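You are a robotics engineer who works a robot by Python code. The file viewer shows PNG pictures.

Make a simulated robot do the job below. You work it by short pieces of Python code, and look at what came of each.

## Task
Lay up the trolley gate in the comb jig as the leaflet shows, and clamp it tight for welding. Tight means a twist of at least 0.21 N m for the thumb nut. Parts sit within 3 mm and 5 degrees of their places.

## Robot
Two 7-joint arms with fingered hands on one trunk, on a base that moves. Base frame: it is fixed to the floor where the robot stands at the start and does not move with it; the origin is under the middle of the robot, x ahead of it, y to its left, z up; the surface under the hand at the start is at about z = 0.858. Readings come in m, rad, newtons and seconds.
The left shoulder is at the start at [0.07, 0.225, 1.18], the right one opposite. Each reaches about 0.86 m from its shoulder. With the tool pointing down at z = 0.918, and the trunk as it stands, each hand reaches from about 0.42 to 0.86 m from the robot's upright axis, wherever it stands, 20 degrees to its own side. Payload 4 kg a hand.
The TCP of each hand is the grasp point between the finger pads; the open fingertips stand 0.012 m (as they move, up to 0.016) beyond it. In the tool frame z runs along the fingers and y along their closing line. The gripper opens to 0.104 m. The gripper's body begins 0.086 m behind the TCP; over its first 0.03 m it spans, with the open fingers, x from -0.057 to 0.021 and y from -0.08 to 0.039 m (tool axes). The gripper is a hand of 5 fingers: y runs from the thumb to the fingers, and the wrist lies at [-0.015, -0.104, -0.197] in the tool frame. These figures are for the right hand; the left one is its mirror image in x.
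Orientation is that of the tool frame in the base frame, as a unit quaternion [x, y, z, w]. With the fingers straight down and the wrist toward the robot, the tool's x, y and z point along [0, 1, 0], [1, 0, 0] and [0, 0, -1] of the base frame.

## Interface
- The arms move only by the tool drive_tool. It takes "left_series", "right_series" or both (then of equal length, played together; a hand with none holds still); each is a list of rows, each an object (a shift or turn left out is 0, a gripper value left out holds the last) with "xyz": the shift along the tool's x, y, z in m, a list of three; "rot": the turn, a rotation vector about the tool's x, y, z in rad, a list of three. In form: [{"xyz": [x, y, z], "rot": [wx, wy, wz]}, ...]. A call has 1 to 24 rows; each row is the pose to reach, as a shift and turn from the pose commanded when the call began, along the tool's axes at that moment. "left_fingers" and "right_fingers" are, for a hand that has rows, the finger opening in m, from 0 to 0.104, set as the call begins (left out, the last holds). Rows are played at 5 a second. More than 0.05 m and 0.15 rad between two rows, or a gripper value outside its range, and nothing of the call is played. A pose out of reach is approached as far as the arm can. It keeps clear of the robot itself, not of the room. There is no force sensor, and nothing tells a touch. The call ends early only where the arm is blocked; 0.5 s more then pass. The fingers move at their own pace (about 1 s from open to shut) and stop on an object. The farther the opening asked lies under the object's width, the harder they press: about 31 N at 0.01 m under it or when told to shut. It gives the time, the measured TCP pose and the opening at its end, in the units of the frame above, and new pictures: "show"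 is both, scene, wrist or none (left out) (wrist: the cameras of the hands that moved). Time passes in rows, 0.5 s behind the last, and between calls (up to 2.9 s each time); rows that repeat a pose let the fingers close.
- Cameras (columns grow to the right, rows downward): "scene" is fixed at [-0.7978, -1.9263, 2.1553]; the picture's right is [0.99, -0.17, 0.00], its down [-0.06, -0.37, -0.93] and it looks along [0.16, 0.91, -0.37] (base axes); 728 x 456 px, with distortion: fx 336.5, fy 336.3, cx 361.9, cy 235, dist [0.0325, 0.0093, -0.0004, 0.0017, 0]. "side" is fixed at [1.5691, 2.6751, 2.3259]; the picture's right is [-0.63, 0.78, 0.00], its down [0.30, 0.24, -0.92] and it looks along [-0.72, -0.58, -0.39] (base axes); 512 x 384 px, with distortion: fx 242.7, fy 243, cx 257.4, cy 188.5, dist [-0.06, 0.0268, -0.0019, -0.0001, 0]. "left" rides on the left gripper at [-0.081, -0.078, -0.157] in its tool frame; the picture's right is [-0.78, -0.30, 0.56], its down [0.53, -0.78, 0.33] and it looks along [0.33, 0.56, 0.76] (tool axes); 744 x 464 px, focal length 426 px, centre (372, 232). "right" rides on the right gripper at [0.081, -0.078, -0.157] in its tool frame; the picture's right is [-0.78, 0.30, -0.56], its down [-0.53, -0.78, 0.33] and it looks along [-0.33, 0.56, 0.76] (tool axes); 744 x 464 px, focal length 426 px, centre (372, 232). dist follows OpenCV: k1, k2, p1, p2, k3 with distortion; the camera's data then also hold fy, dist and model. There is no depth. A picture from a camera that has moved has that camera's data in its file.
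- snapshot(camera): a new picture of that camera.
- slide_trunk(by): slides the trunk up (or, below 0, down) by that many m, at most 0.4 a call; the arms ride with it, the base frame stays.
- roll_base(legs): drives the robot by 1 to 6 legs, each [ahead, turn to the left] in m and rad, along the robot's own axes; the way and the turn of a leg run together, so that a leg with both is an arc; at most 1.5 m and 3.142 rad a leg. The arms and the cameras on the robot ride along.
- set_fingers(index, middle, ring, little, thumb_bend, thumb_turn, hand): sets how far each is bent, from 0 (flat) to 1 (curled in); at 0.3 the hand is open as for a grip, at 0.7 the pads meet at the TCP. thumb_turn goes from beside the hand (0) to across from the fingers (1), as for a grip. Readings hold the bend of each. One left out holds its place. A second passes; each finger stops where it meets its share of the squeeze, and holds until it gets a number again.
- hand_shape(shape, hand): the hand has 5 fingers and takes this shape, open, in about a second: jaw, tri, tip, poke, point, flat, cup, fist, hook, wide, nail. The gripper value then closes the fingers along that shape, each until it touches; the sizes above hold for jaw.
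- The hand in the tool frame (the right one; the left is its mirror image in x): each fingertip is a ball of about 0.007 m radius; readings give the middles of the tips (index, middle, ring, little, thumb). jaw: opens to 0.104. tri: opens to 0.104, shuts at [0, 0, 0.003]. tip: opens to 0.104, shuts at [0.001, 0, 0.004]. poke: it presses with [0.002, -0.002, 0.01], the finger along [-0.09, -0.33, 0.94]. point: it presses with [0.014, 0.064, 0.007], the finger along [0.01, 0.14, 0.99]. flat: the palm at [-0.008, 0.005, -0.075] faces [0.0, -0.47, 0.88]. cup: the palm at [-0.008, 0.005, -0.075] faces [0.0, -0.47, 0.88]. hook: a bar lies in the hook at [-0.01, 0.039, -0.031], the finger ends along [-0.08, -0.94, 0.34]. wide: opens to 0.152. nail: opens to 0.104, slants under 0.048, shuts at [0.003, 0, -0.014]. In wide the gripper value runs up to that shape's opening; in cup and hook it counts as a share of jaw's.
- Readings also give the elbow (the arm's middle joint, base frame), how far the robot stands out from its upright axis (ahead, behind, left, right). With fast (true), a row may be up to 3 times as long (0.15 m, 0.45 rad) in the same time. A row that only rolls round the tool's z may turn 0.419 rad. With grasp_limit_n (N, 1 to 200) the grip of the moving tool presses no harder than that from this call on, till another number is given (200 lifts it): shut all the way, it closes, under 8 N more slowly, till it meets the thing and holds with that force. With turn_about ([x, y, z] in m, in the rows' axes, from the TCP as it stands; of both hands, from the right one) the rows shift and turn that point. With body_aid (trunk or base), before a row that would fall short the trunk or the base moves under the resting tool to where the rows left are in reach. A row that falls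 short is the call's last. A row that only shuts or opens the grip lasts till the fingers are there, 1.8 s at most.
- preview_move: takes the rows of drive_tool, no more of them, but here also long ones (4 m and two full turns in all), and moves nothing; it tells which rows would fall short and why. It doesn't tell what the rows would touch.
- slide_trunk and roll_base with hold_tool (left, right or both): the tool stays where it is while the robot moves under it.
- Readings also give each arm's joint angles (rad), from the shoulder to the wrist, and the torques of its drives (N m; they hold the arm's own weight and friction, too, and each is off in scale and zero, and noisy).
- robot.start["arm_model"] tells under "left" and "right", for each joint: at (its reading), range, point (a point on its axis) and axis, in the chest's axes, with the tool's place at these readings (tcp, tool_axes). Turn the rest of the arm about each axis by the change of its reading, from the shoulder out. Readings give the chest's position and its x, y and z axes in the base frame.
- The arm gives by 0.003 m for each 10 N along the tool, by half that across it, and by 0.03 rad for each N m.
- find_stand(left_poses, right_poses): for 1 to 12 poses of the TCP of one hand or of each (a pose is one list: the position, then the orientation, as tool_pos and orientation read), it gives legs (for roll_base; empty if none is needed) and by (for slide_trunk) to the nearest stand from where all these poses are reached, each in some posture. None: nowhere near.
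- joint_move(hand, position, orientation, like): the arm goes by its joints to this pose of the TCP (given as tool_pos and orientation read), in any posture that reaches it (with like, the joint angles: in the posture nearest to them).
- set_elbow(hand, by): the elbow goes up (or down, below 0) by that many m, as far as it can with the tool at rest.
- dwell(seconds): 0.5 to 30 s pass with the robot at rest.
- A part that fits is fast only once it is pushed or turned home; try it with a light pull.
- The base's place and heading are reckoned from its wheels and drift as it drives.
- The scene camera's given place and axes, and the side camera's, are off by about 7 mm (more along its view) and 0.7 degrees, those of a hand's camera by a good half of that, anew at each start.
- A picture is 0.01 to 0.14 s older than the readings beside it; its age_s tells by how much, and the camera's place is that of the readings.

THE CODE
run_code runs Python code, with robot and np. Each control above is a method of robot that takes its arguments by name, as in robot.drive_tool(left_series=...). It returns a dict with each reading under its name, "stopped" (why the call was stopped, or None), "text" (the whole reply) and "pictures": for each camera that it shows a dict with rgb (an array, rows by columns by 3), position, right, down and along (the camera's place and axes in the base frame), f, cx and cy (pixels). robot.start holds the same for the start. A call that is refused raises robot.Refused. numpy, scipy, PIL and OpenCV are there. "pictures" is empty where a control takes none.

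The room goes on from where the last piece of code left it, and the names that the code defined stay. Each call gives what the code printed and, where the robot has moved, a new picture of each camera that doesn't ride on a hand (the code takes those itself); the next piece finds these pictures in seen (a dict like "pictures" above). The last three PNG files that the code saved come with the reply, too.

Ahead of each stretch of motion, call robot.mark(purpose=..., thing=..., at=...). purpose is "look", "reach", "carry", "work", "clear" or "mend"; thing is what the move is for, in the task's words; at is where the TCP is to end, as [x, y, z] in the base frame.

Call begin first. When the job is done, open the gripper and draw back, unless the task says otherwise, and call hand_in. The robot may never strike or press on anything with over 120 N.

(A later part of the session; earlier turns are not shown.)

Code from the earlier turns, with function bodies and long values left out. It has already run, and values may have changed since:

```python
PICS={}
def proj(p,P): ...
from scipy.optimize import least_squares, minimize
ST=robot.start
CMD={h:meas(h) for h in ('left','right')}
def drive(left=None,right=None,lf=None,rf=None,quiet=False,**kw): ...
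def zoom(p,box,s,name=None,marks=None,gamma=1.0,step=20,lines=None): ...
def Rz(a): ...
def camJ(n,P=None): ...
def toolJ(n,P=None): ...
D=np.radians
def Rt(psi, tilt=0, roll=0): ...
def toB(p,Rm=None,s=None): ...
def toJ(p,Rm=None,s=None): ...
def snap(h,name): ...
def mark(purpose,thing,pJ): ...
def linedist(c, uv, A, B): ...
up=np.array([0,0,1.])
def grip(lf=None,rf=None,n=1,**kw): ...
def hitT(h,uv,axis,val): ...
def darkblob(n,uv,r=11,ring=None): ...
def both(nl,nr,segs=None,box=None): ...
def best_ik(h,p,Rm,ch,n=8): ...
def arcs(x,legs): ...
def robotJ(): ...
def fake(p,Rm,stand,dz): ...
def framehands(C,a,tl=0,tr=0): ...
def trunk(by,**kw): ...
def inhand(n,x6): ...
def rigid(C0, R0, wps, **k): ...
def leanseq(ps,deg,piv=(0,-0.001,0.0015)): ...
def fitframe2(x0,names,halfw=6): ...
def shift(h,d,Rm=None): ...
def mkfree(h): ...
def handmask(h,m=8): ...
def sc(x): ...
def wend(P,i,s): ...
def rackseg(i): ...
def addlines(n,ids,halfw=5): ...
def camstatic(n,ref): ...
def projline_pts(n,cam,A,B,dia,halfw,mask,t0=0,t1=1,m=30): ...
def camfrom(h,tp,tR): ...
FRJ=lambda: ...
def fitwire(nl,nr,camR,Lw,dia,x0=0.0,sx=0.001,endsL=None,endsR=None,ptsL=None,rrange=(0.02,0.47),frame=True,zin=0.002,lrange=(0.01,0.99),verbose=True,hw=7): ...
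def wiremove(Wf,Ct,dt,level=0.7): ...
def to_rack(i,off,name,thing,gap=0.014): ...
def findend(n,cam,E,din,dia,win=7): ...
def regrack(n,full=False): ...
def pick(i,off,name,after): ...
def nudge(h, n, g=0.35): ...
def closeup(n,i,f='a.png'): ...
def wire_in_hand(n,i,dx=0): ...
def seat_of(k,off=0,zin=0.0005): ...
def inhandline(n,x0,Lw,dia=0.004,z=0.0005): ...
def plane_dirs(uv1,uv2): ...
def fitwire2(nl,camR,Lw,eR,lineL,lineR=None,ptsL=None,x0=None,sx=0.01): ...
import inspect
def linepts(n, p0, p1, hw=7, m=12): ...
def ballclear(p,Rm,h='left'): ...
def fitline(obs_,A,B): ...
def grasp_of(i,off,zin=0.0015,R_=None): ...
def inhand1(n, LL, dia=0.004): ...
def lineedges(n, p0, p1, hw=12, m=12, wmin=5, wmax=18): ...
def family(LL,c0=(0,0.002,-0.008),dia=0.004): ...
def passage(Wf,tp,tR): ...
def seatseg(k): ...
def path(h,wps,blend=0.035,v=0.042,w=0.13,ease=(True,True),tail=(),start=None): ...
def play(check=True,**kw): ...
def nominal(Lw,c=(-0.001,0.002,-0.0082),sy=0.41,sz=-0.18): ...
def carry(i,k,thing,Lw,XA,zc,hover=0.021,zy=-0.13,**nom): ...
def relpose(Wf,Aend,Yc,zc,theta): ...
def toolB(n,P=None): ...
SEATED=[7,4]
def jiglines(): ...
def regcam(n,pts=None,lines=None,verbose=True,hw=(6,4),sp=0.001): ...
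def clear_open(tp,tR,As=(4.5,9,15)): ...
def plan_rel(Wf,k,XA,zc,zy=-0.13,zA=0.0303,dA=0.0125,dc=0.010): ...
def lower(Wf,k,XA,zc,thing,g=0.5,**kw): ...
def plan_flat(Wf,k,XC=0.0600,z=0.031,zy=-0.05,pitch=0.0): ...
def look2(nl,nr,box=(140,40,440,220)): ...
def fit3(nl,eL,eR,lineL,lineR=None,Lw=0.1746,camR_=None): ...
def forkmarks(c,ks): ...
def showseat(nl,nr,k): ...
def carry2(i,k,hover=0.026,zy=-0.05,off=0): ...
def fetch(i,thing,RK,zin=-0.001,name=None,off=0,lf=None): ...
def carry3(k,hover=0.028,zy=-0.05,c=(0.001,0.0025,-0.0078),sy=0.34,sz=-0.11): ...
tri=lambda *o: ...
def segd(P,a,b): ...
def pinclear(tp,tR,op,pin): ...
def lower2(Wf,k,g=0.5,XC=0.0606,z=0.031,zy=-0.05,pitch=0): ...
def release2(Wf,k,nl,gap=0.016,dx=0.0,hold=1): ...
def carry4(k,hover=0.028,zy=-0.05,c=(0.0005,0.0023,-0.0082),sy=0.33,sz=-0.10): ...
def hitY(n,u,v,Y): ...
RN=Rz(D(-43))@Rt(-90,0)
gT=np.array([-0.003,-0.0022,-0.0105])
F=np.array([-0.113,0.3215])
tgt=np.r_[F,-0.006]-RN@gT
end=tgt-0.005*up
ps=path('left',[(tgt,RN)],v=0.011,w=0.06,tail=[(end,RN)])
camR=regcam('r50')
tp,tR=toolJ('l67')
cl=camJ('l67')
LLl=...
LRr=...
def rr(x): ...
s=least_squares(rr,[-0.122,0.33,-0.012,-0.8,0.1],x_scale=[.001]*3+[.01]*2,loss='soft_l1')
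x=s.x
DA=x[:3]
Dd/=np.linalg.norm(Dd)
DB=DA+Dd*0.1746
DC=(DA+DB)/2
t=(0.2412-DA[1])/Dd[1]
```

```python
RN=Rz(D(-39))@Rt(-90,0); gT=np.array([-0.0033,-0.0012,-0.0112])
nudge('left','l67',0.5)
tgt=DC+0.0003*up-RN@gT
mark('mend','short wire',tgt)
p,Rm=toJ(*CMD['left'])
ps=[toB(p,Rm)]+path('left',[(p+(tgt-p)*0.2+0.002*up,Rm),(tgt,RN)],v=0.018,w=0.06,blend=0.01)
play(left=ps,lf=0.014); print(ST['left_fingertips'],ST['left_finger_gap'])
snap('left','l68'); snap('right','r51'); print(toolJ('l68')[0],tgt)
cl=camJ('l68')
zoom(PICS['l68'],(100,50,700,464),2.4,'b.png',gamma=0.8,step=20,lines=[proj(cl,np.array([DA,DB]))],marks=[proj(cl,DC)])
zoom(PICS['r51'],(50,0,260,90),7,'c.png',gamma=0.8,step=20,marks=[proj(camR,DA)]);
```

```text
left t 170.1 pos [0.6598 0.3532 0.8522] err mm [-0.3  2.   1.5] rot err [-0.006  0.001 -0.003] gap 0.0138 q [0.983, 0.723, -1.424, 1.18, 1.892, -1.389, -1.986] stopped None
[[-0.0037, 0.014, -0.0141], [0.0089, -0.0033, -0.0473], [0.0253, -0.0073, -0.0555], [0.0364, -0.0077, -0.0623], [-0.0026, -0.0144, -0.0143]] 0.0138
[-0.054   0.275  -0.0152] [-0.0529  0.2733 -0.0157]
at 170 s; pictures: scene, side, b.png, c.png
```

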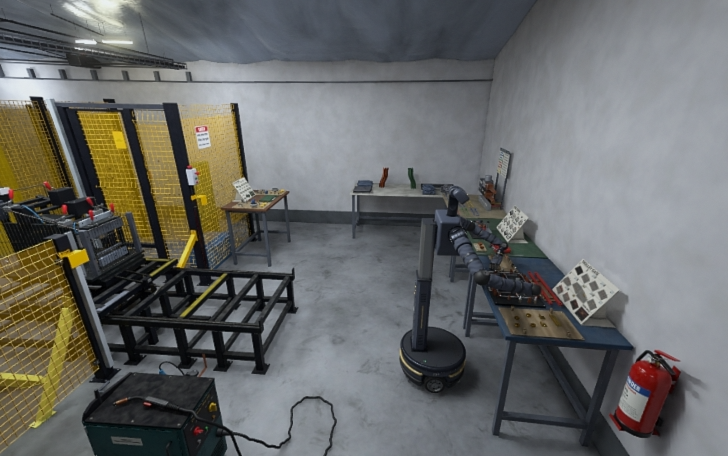

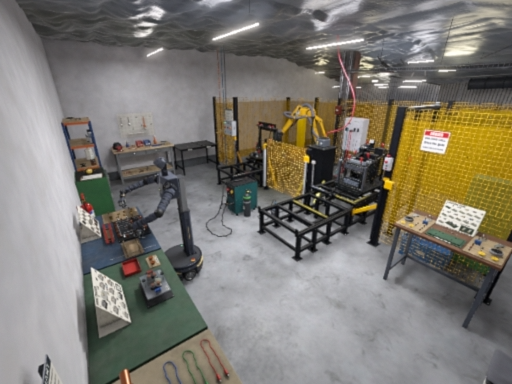

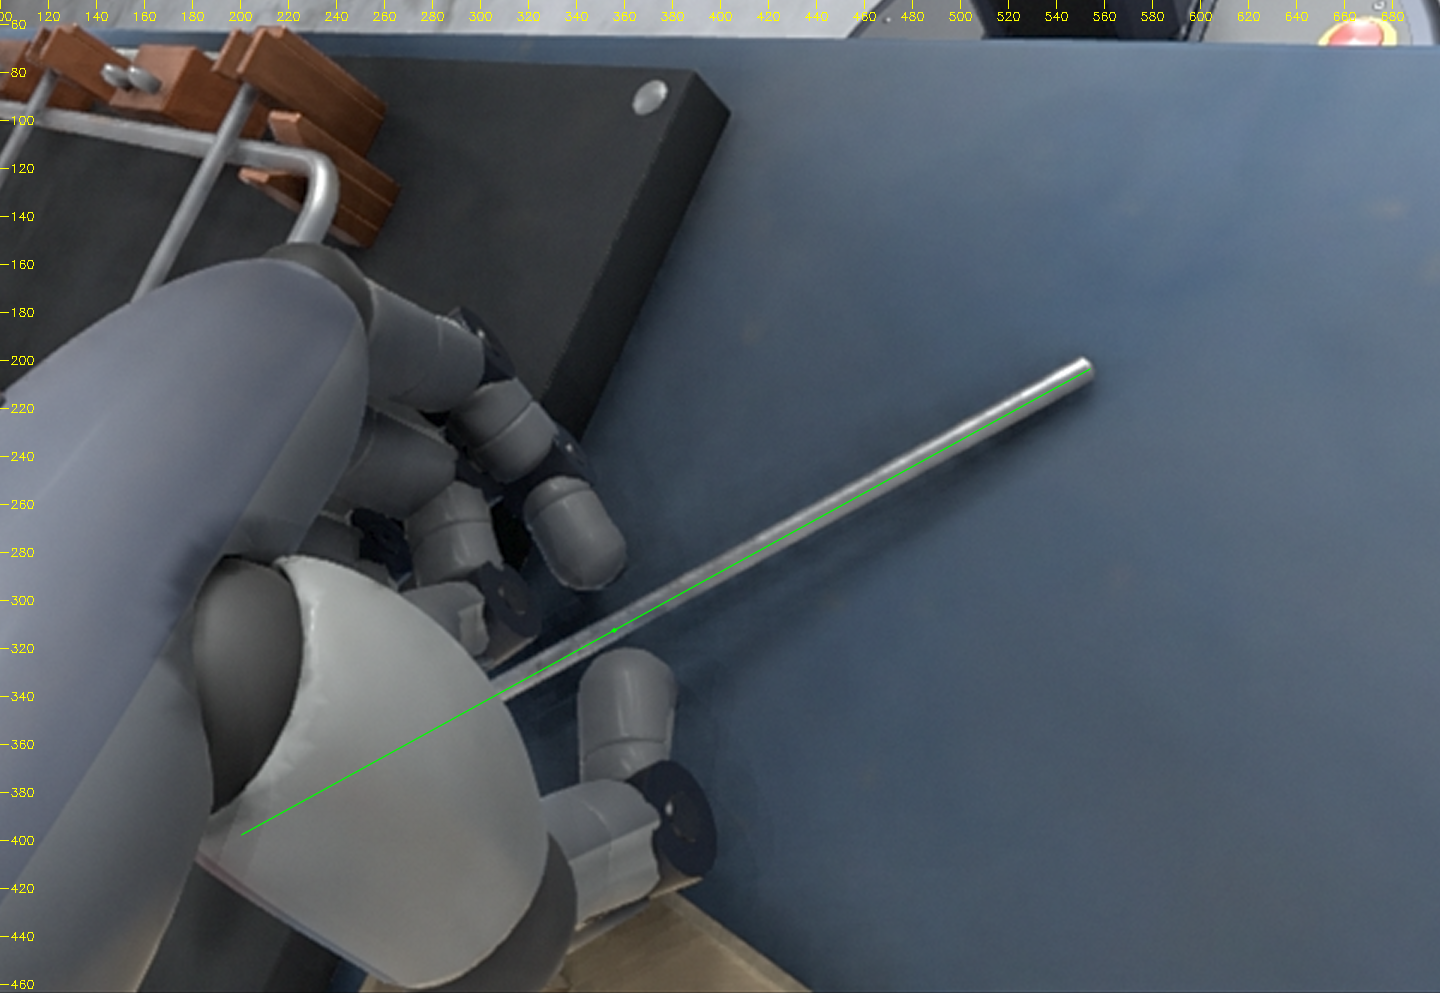

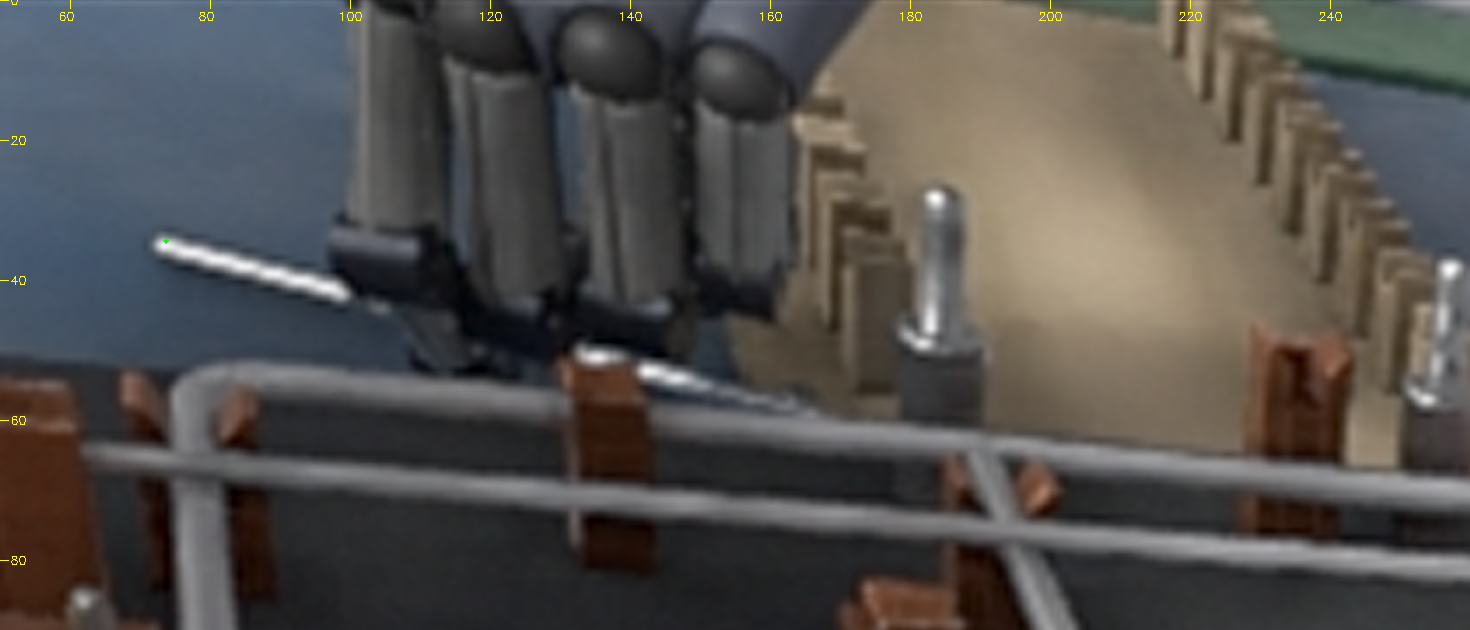

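```python
tp,tR=toolJ('l68'); print(tR.T@(DC-tp)*1000)
grip(lf=0,grasp_limit_n=5,quiet=True); print(ST['left_fingertips'],ST['left_finger_gap']); snap('left','l69')
p,Rm=toJ(*CMD['left']); tgt=p+[-0.003,0.004,0.024]
mark('mend','short wire',tgt)
play(left=[toB(p+(tgt-p)*f,Rm) for f in (0.15,0.42,0.75,1)]); print(ST['left_fingertips'],ST['left_finger_gap'])
snap('left','l70'); snap('right','r52')
zoom(PICS['l69'],(250,150,650,420),2.4,'a.png',gamma=0.8,step=20)
zoom(PICS['l70'],(100,50,700,464),2.4,'b.png',gamma=0.8,step=20)
zoom(PICS['r52'],(50,0,260,90),7,'c.png',gamma=0.8,step=20);
```

```text
[ -1.4145  -0.5468 -10.3736]
[[-0.005, 0.0049, -0.0141], [0.0084, -0.004, -0.0484], [0.024, -0.0064, -0.0563], [0.0364, -0.0081, -0.0628], [-0.0033, -0.0102, -0.0159]] 0.0013
left t 172.7 pos [0.659  0.356  0.8742] err mm [ 0.8  0.1 -0.5] rot err [-0.006  0.001 -0.003] gap 0.0001 q [1.007, 0.764, -1.407, 1.25, 1.895, -1.415, -1.943] stopped None
[[-0.0049, 0.0044, -0.0128], [0.0092, -0.0033, -0.0571], [0.0252, -0.0064, -0.0629], [0.0372, -0.0058, -0.069], [-0.0033, -0.009, -0.015]] 0.0001
at 173 s; pictures: scene, side, a.png, b.png, c.png
```

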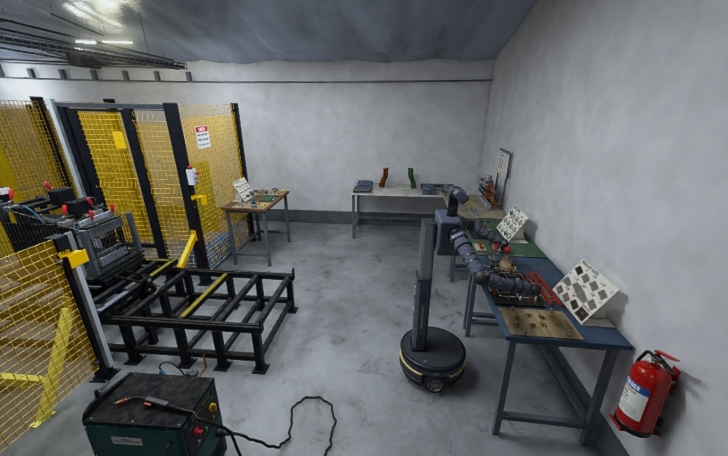

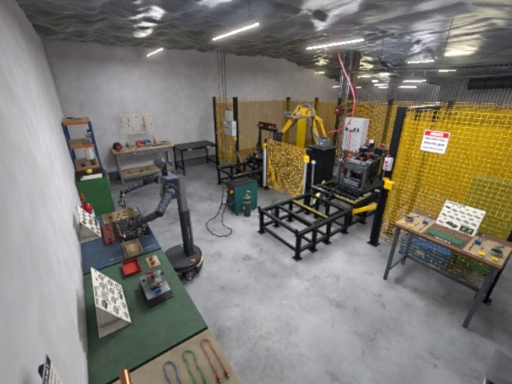

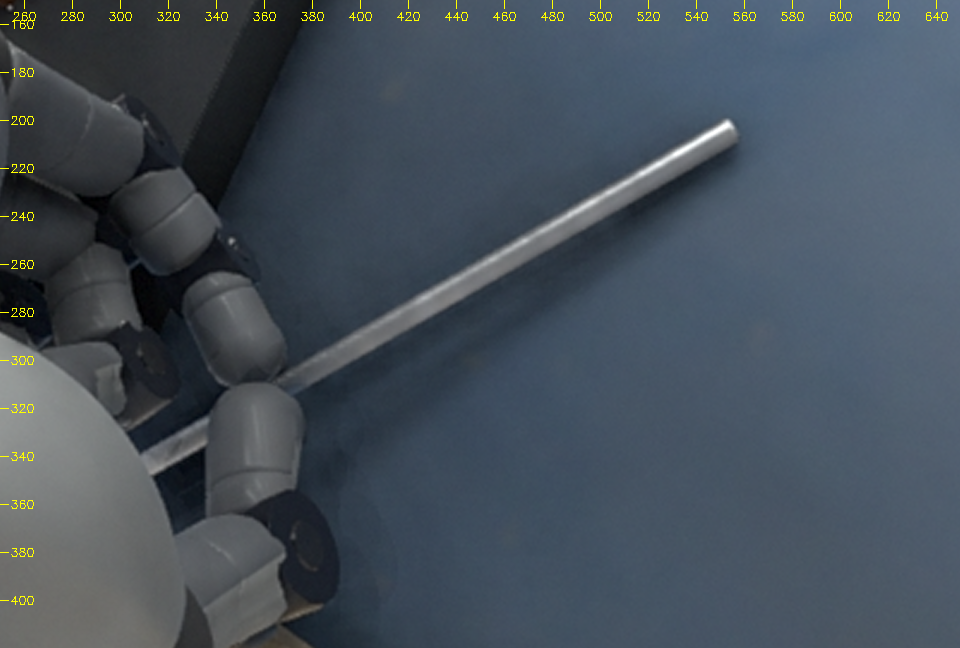

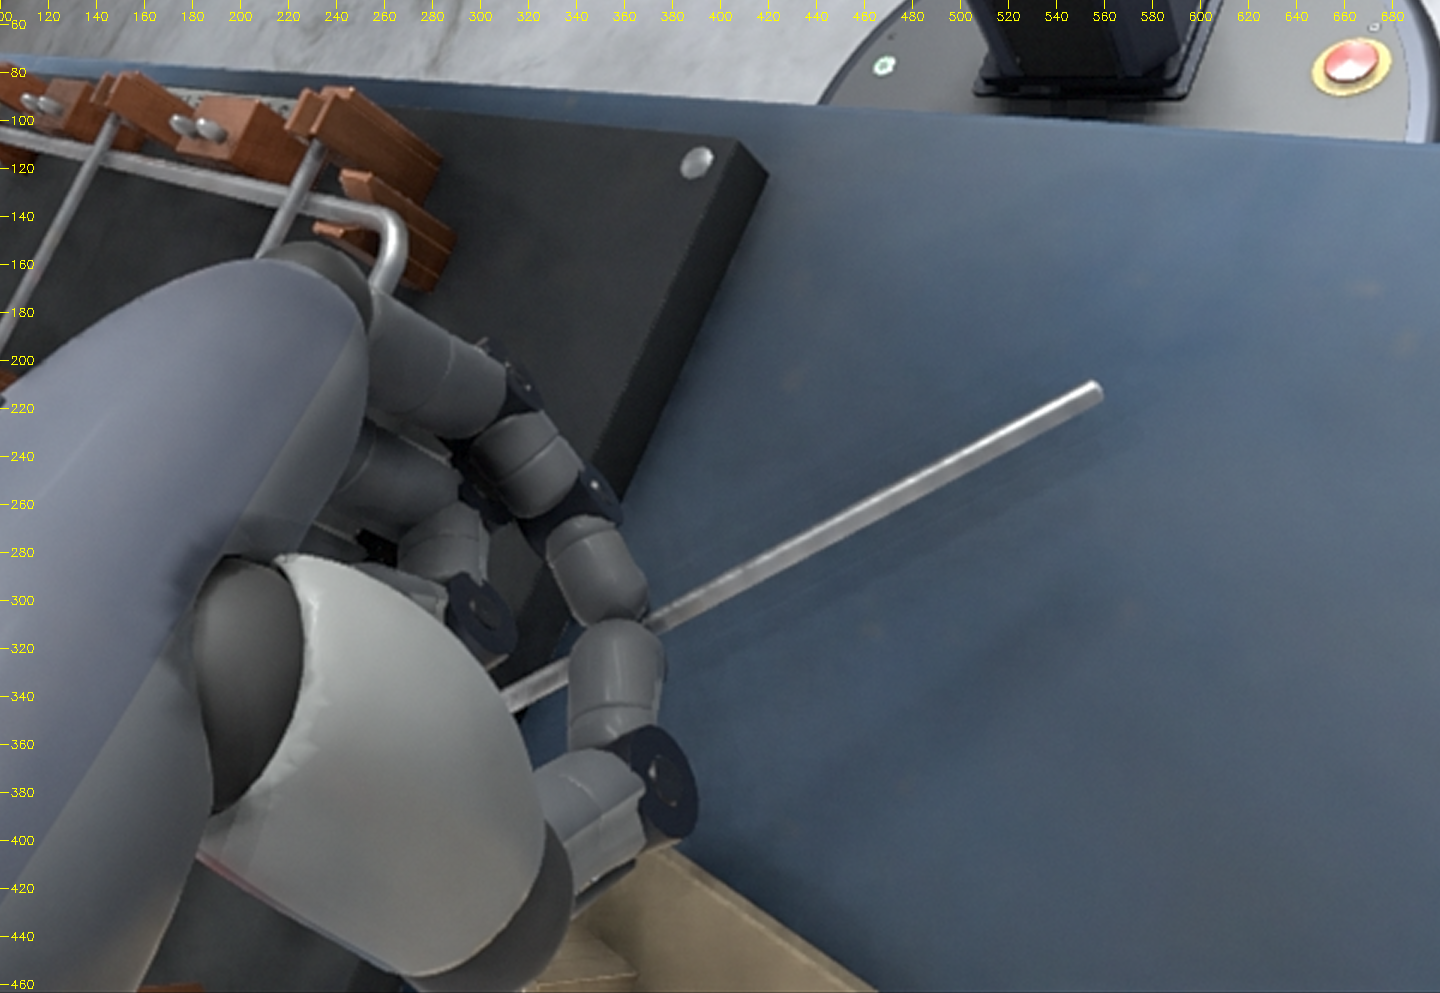

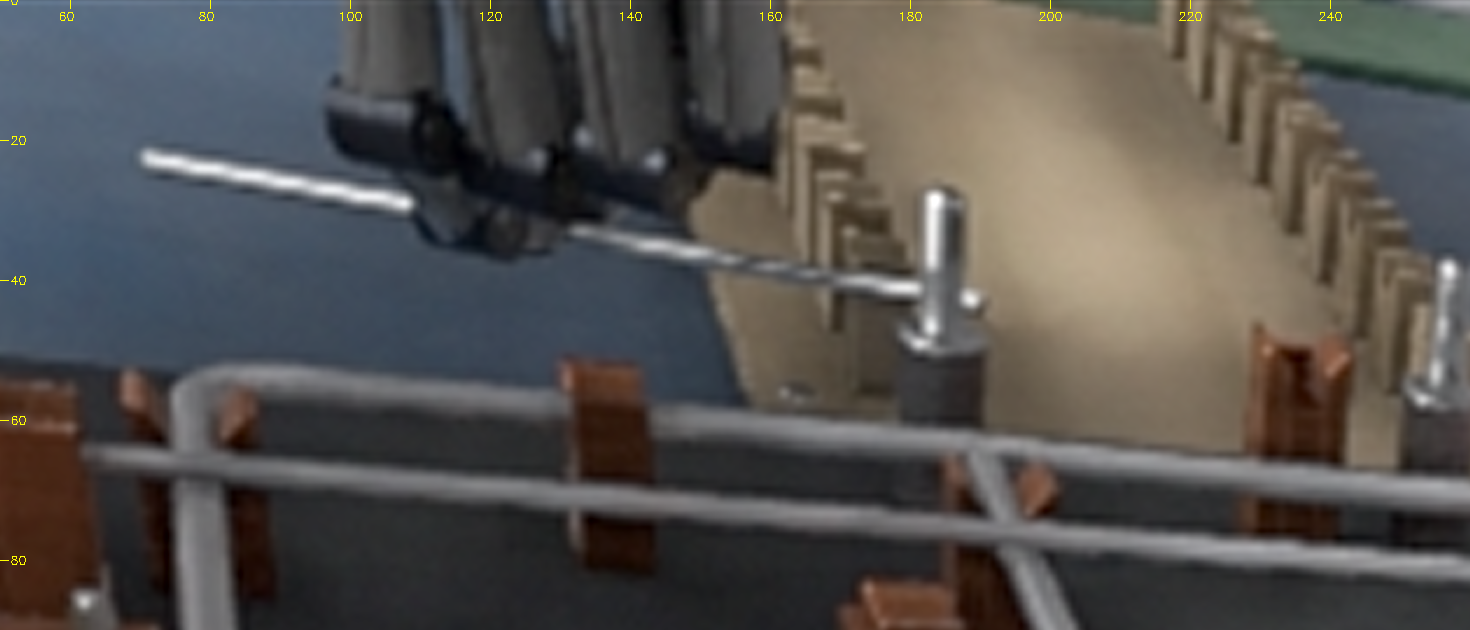

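```python
src=inspect.getsource(fit3).replace("camR_=None):","camR_=None,prior=(0,0.001,-0.0078,0.4,-0.2)):").replace("xp=np.r_[np.zeros(6),0,0.001,-0.0078,0.4,-0.2]","xp=np.r_[np.zeros(6),prior]")
exec(src)
NP=(-0.0015,-0.002,-0.0103,0,-0.1)
LL=lineedges('l70',(390,298),(540,221.5),m=8)
Wf=fit3('l70',(557.5,212.3),{-1:(70.7,22.3),1:(189.8,43)},LL[:,:2],prior=NP)
tp,tR,p2,Rh=plan_flat(Wf,2,XC=0.0606,zy=0.0); print(tp,tR)
p,Rm=toJ(*CMD['left']); tgt=p2+0.028*up
mark('carry','short wire',tgt)
ps=path('left',[(np.r_[p[0],p[1],0.092],Rm),(np.r_[tgt[0],tgt[1]+0.012,0.09],Rh),(tgt+0.012*up,Rh)],v=0.028,w=0.08,blend=0.025,tail=[(tgt+z*up,Rh) for z in (0.004,0)])
print(len(ps)); play(left=ps); print(ST['left_fingertips'],ST['left_finger_gap'])
look2('l71','r53',box=(140,20,400,160))
```

```text
cost 0.9 in hand [  -2.    -2.4   -9.   -19.3 -181.4] A [-123.2  333.9    1.1] B [ 12.  228.   32.8] C [-55.6 280.9  17. ] cmd-meas [-0.4 -0.5  0.3]
[0.0609 0.0876 0.0218] [[ 0.9838 -0.019  -0.1785]
 [-0.0193 -0.9998 -0.    ]
 [-0.1784  0.0034 -0.9839]]
16
left t 176.4 pos [0.722  0.1399 0.9175] err mm [ 0.4 -2.2  0.9] rot err [-0.006  0.002 -0.002] gap 0.0001 q [1.15, 0.264, -1.386, 0.805, 1.92, -1.23, -1.216] stopped None
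[[-0.0049, 0.0044, -0.0128], [0.0092, -0.0033, -0.0571], [0.0252, -0.0064, -0.0629], [0.0372, -0.0058, -0.069], [-0.0033, -0.009, -0.015]] 0.0001
l71 corr [-1.1  0.  -0.7  0.8 -0.6  0.4] lines [(6, -0.2), (11, -0.3), (25, 0.3), (14, -0.5), (18, -0.2), (14, 0.7), (23, -0.2), (17, -0.6), (6, 0.1)] pts []
at 176 s; pictures: scene, side, a.png, b.png
```

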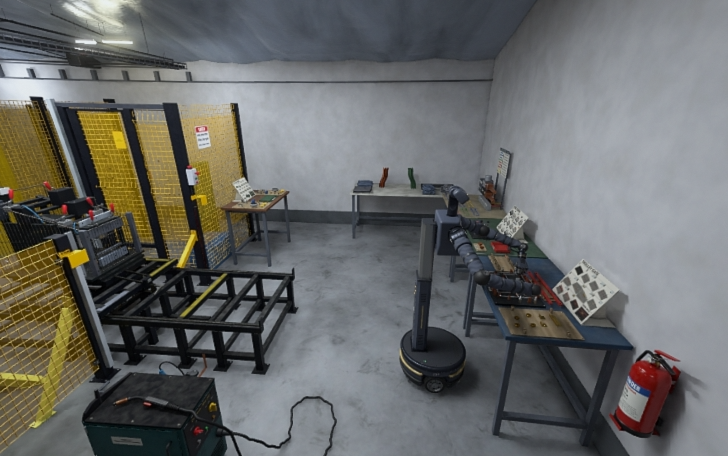

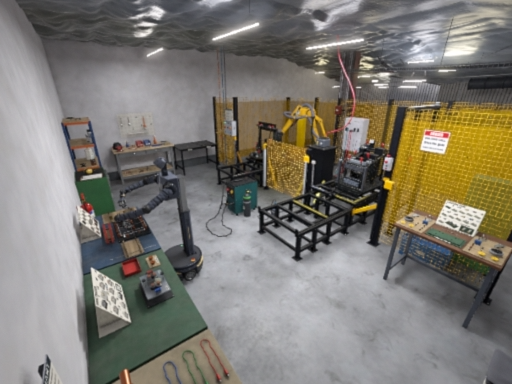

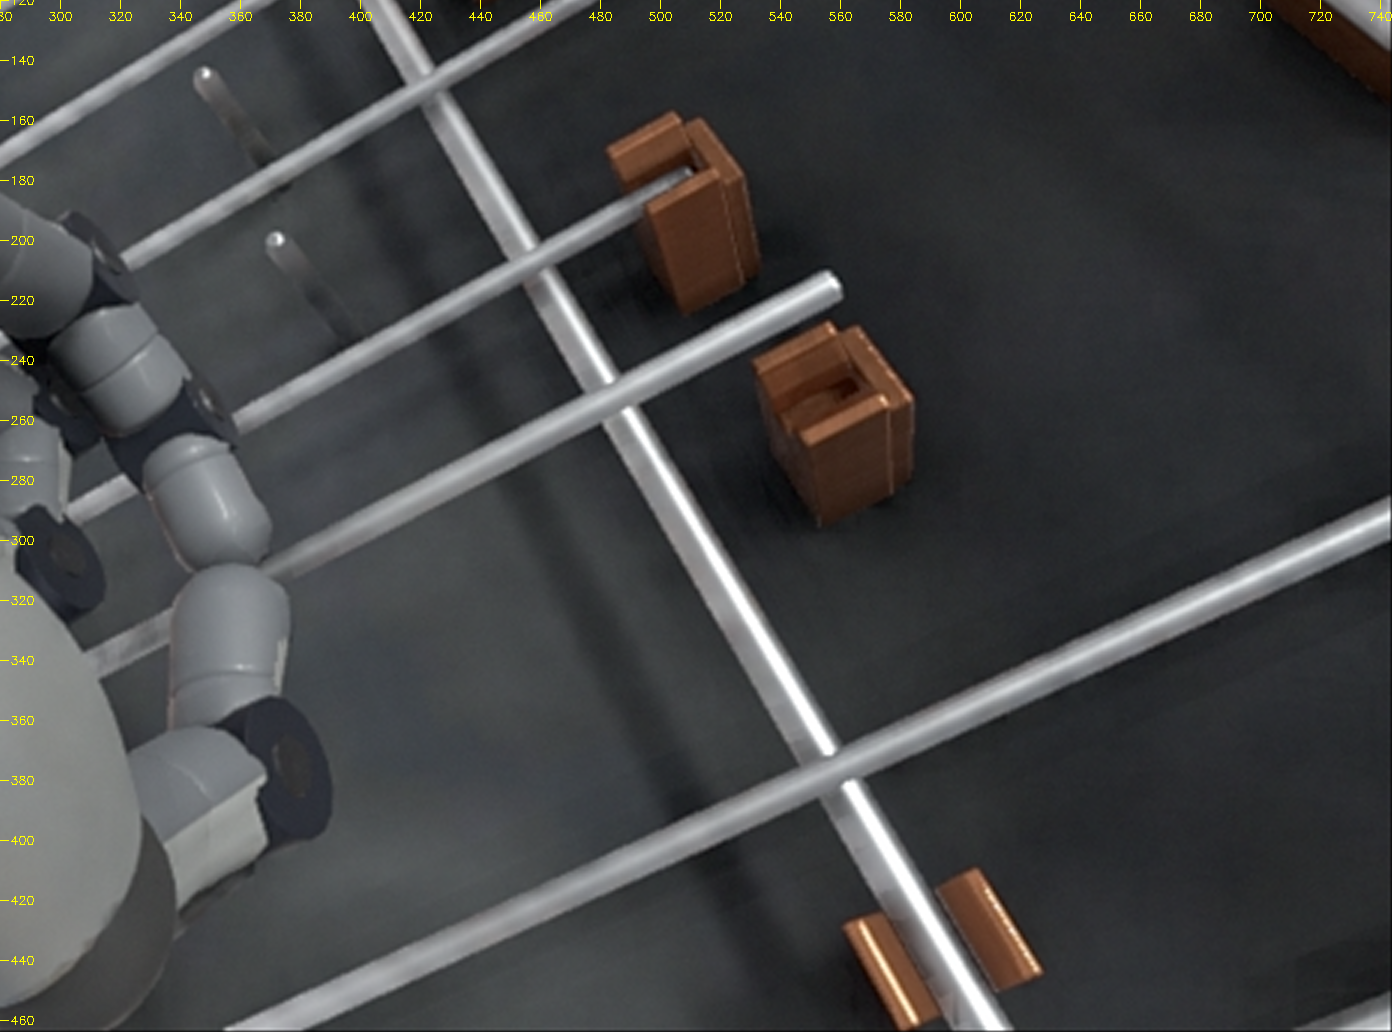

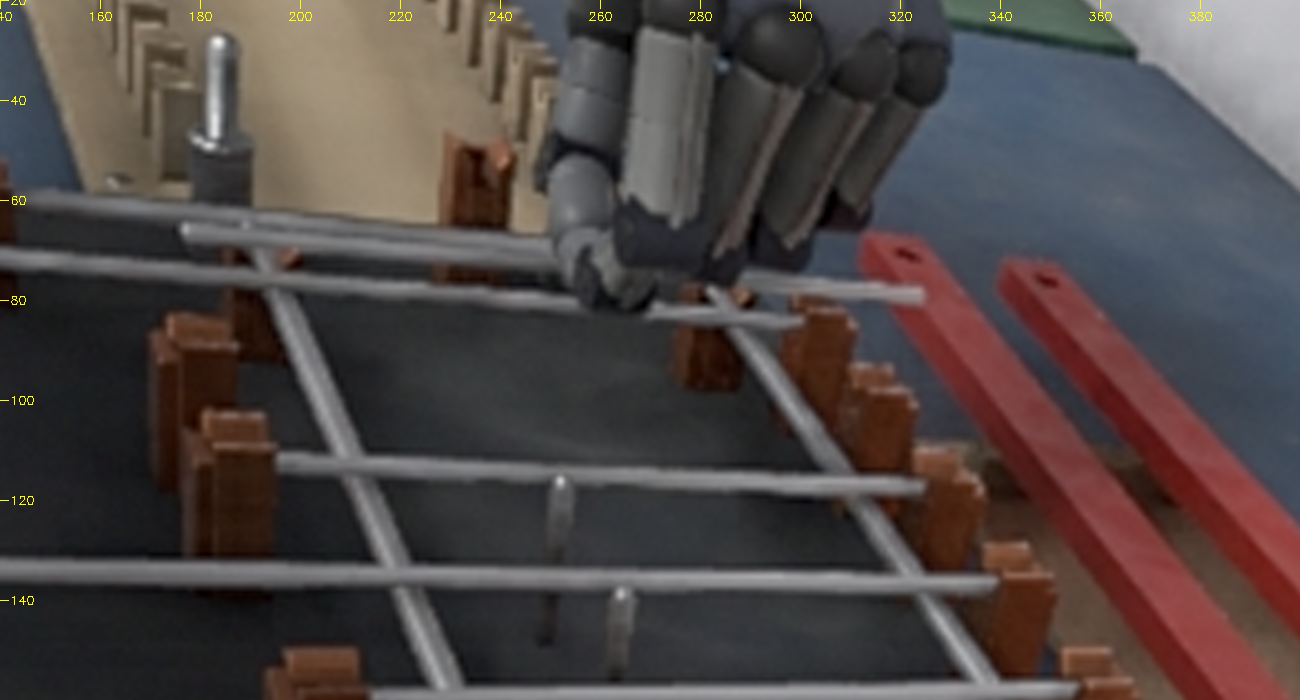

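```python
camR=regcam('r53')
LL=lineedges('l71',(390,299),(470,259),m=6)
Wf=fit3('l71',(558.5,214.3),{-1:(176.8,66.5),1:(324,79.2)},LL[:,:2],prior=NP)
tp,tR=lower2(Wf,2,g=0.5,z=0.0318,zy=0.0)
look2('l72','r54',box=(140,20,400,160)); print(toolJ('l72')[0],tp)
```

```text
r53 corr [ 0.4 -0.1 -1.  -0.4  0.2 -0.6] lines [(25, 0.0), (21, -0.2), (18, -0.3), (20, 0.0), (25, 0.3), (23, -0.6), (25, -0.0), (22, 0.2), (25, -0.3), (25, -0.3), (25, -0.0)] pts []
cost 0.4 in hand [  -1.9   -2.7   -9.5  -15.3 -193.1] A [-26.7  88.5  59.3] B [147.9  87.9  60.7] C [60.6 88.2 60. ] cmd-meas [-0.2  1.6 -0.2]
left t 178.2 pos [0.724  0.1426 0.8886] err mm [ 2.1 -0.4  0.1] rot err [-0.001  0.    -0.004] gap 0.0001 q [1.136, 0.216, -1.435, 0.696, 1.969, -1.211, -1.292] stopped None
l72 corr [-1.6 -0.5 -0.7  1.2 -0.1  0.3] lines [(7, -0.4), (6, -0.2), (22, 0.1), (9, -0.5), (16, -0.1), (15, -0.2), (25, -0.3), (19, 0.5), (7, 0.1)] pts []
[0.0609 0.087  0.0215] [0.0606 0.0873 0.0221]
at 178 s; pictures: scene, side, a.png, b.png
```

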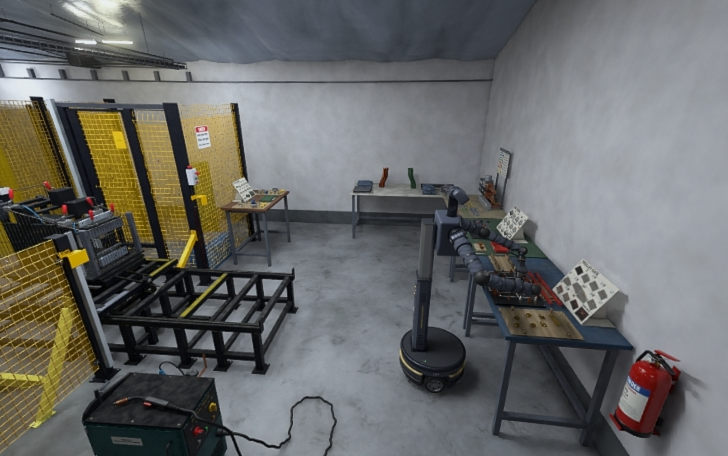

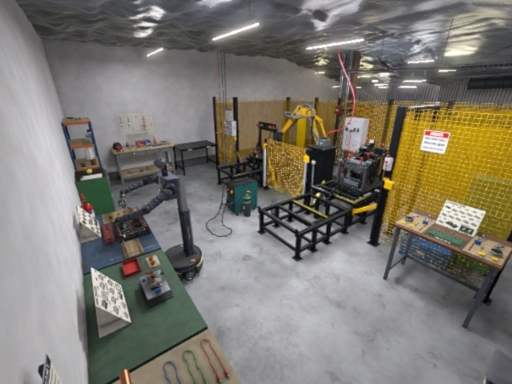

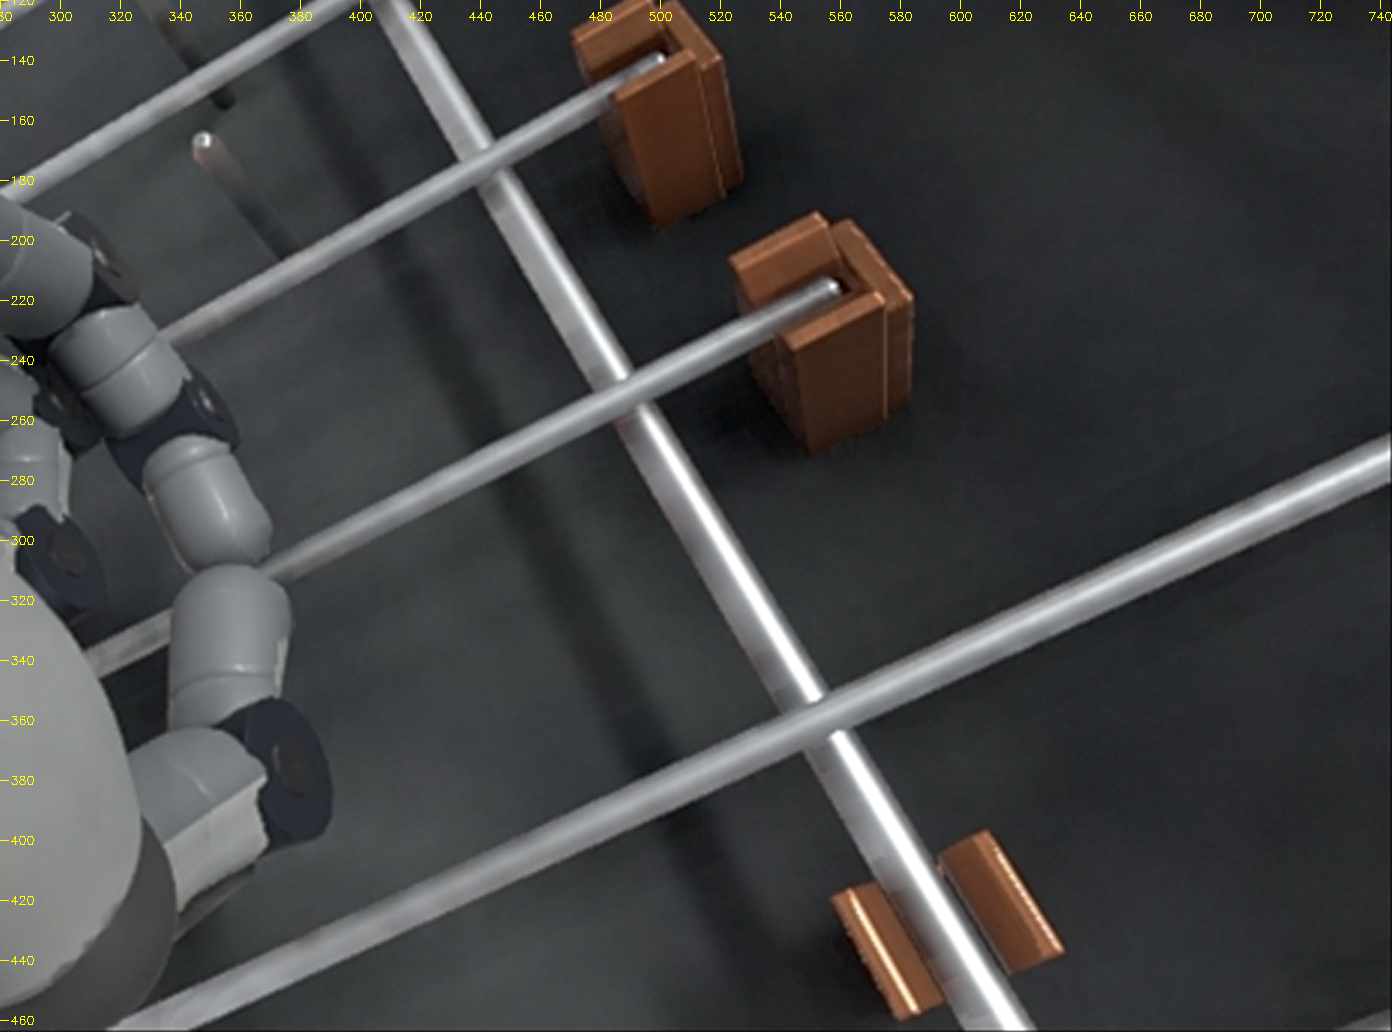

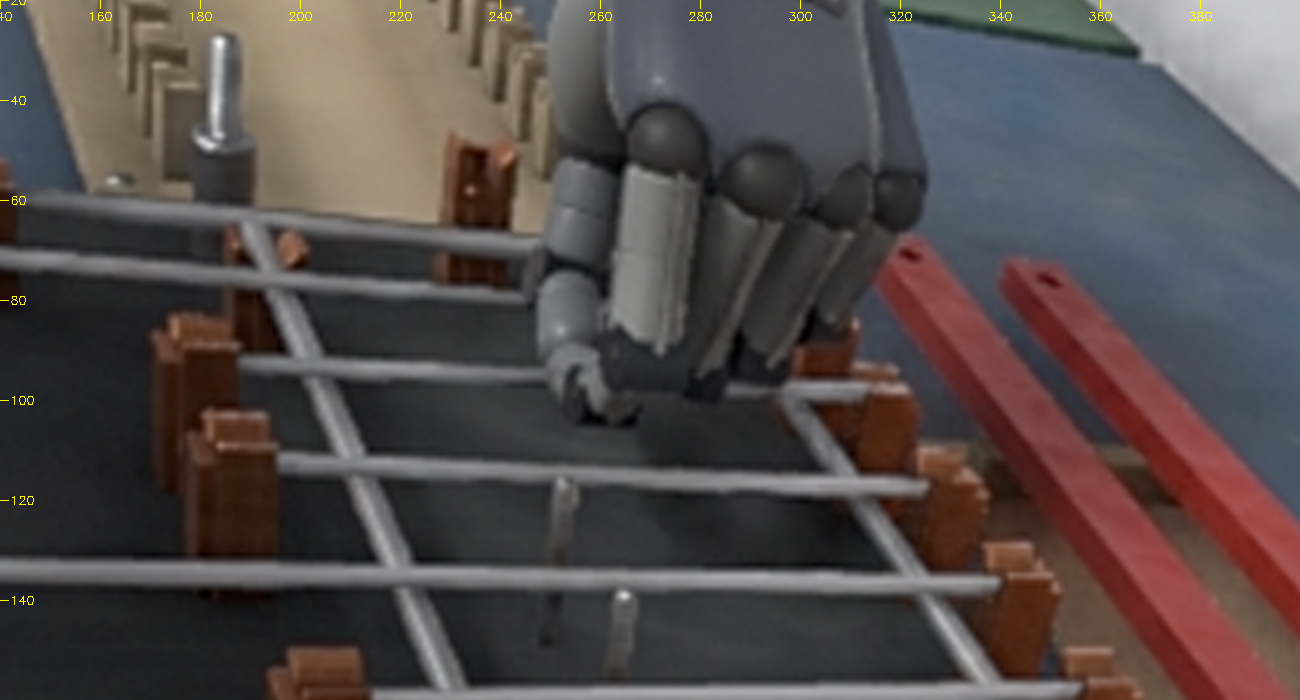

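```python
p,Rm=toJ(*CMD['left'])
mark('clear','short wire',p+[0,0.002,0.06])
drive(left=[CMD['left']]+[toB(p+d,Rm) for d in ([0,0.0015,0.004],[0,0.002,0.014],[0,0.002,0.038],[0,0.002,0.06])],lf=0.014)
snap('left','l73'); snap('right','r55'); SEATED.append(2); regcam('l73'); camR=regcam('r55')
zoom(PICS['l73'],(0,0,744,464),2,'a.png',gamma=0.8,step=50,lines=[proj(camJ('l73'),np.array(seatseg(2)))])
zoom(PICS['r55'],(0,0,480,330),3,'b.png',gamma=0.8,step=20,marks=[proj(camR,s) for k in range(1,8) for s in seatseg(k)]);
```

```text
left t 180.4 pos [0.7216 0.1452 0.9495] err mm [-0.8  0.3  1. ] rot err [-0.001 -0.002 -0.004] gap 0.0146 q [1.208, 0.314, -1.408, 0.904, 1.943, -1.248, -1.14] stopped None
l73 corr [-0.1 -0.4 -0.2  0.5 -2.5  0. ] lines [(12, -0.3), (16, -0.3), (25, 0.4), (19, -0.3), (18, -0.2), (17, 0.6), (22, -0.3), (15, -0.6), (7, -0.8), (10, 0.7)] pts []
r55 corr [ 0.3  0.2 -1.3 -0.2 -0.1 -0.5] lines [(25, -0.0), (22, -0.2), (18, -0.2), (24, 0.0), (24, 0.5), (24, -0.5), (25, 0.1), (25, 0.2), (25, -0.2), (25, -0.3), (25, 0.0), (25, 0.3)] pts []
at 180 s; pictures: scene, side, a.png, b.png
```

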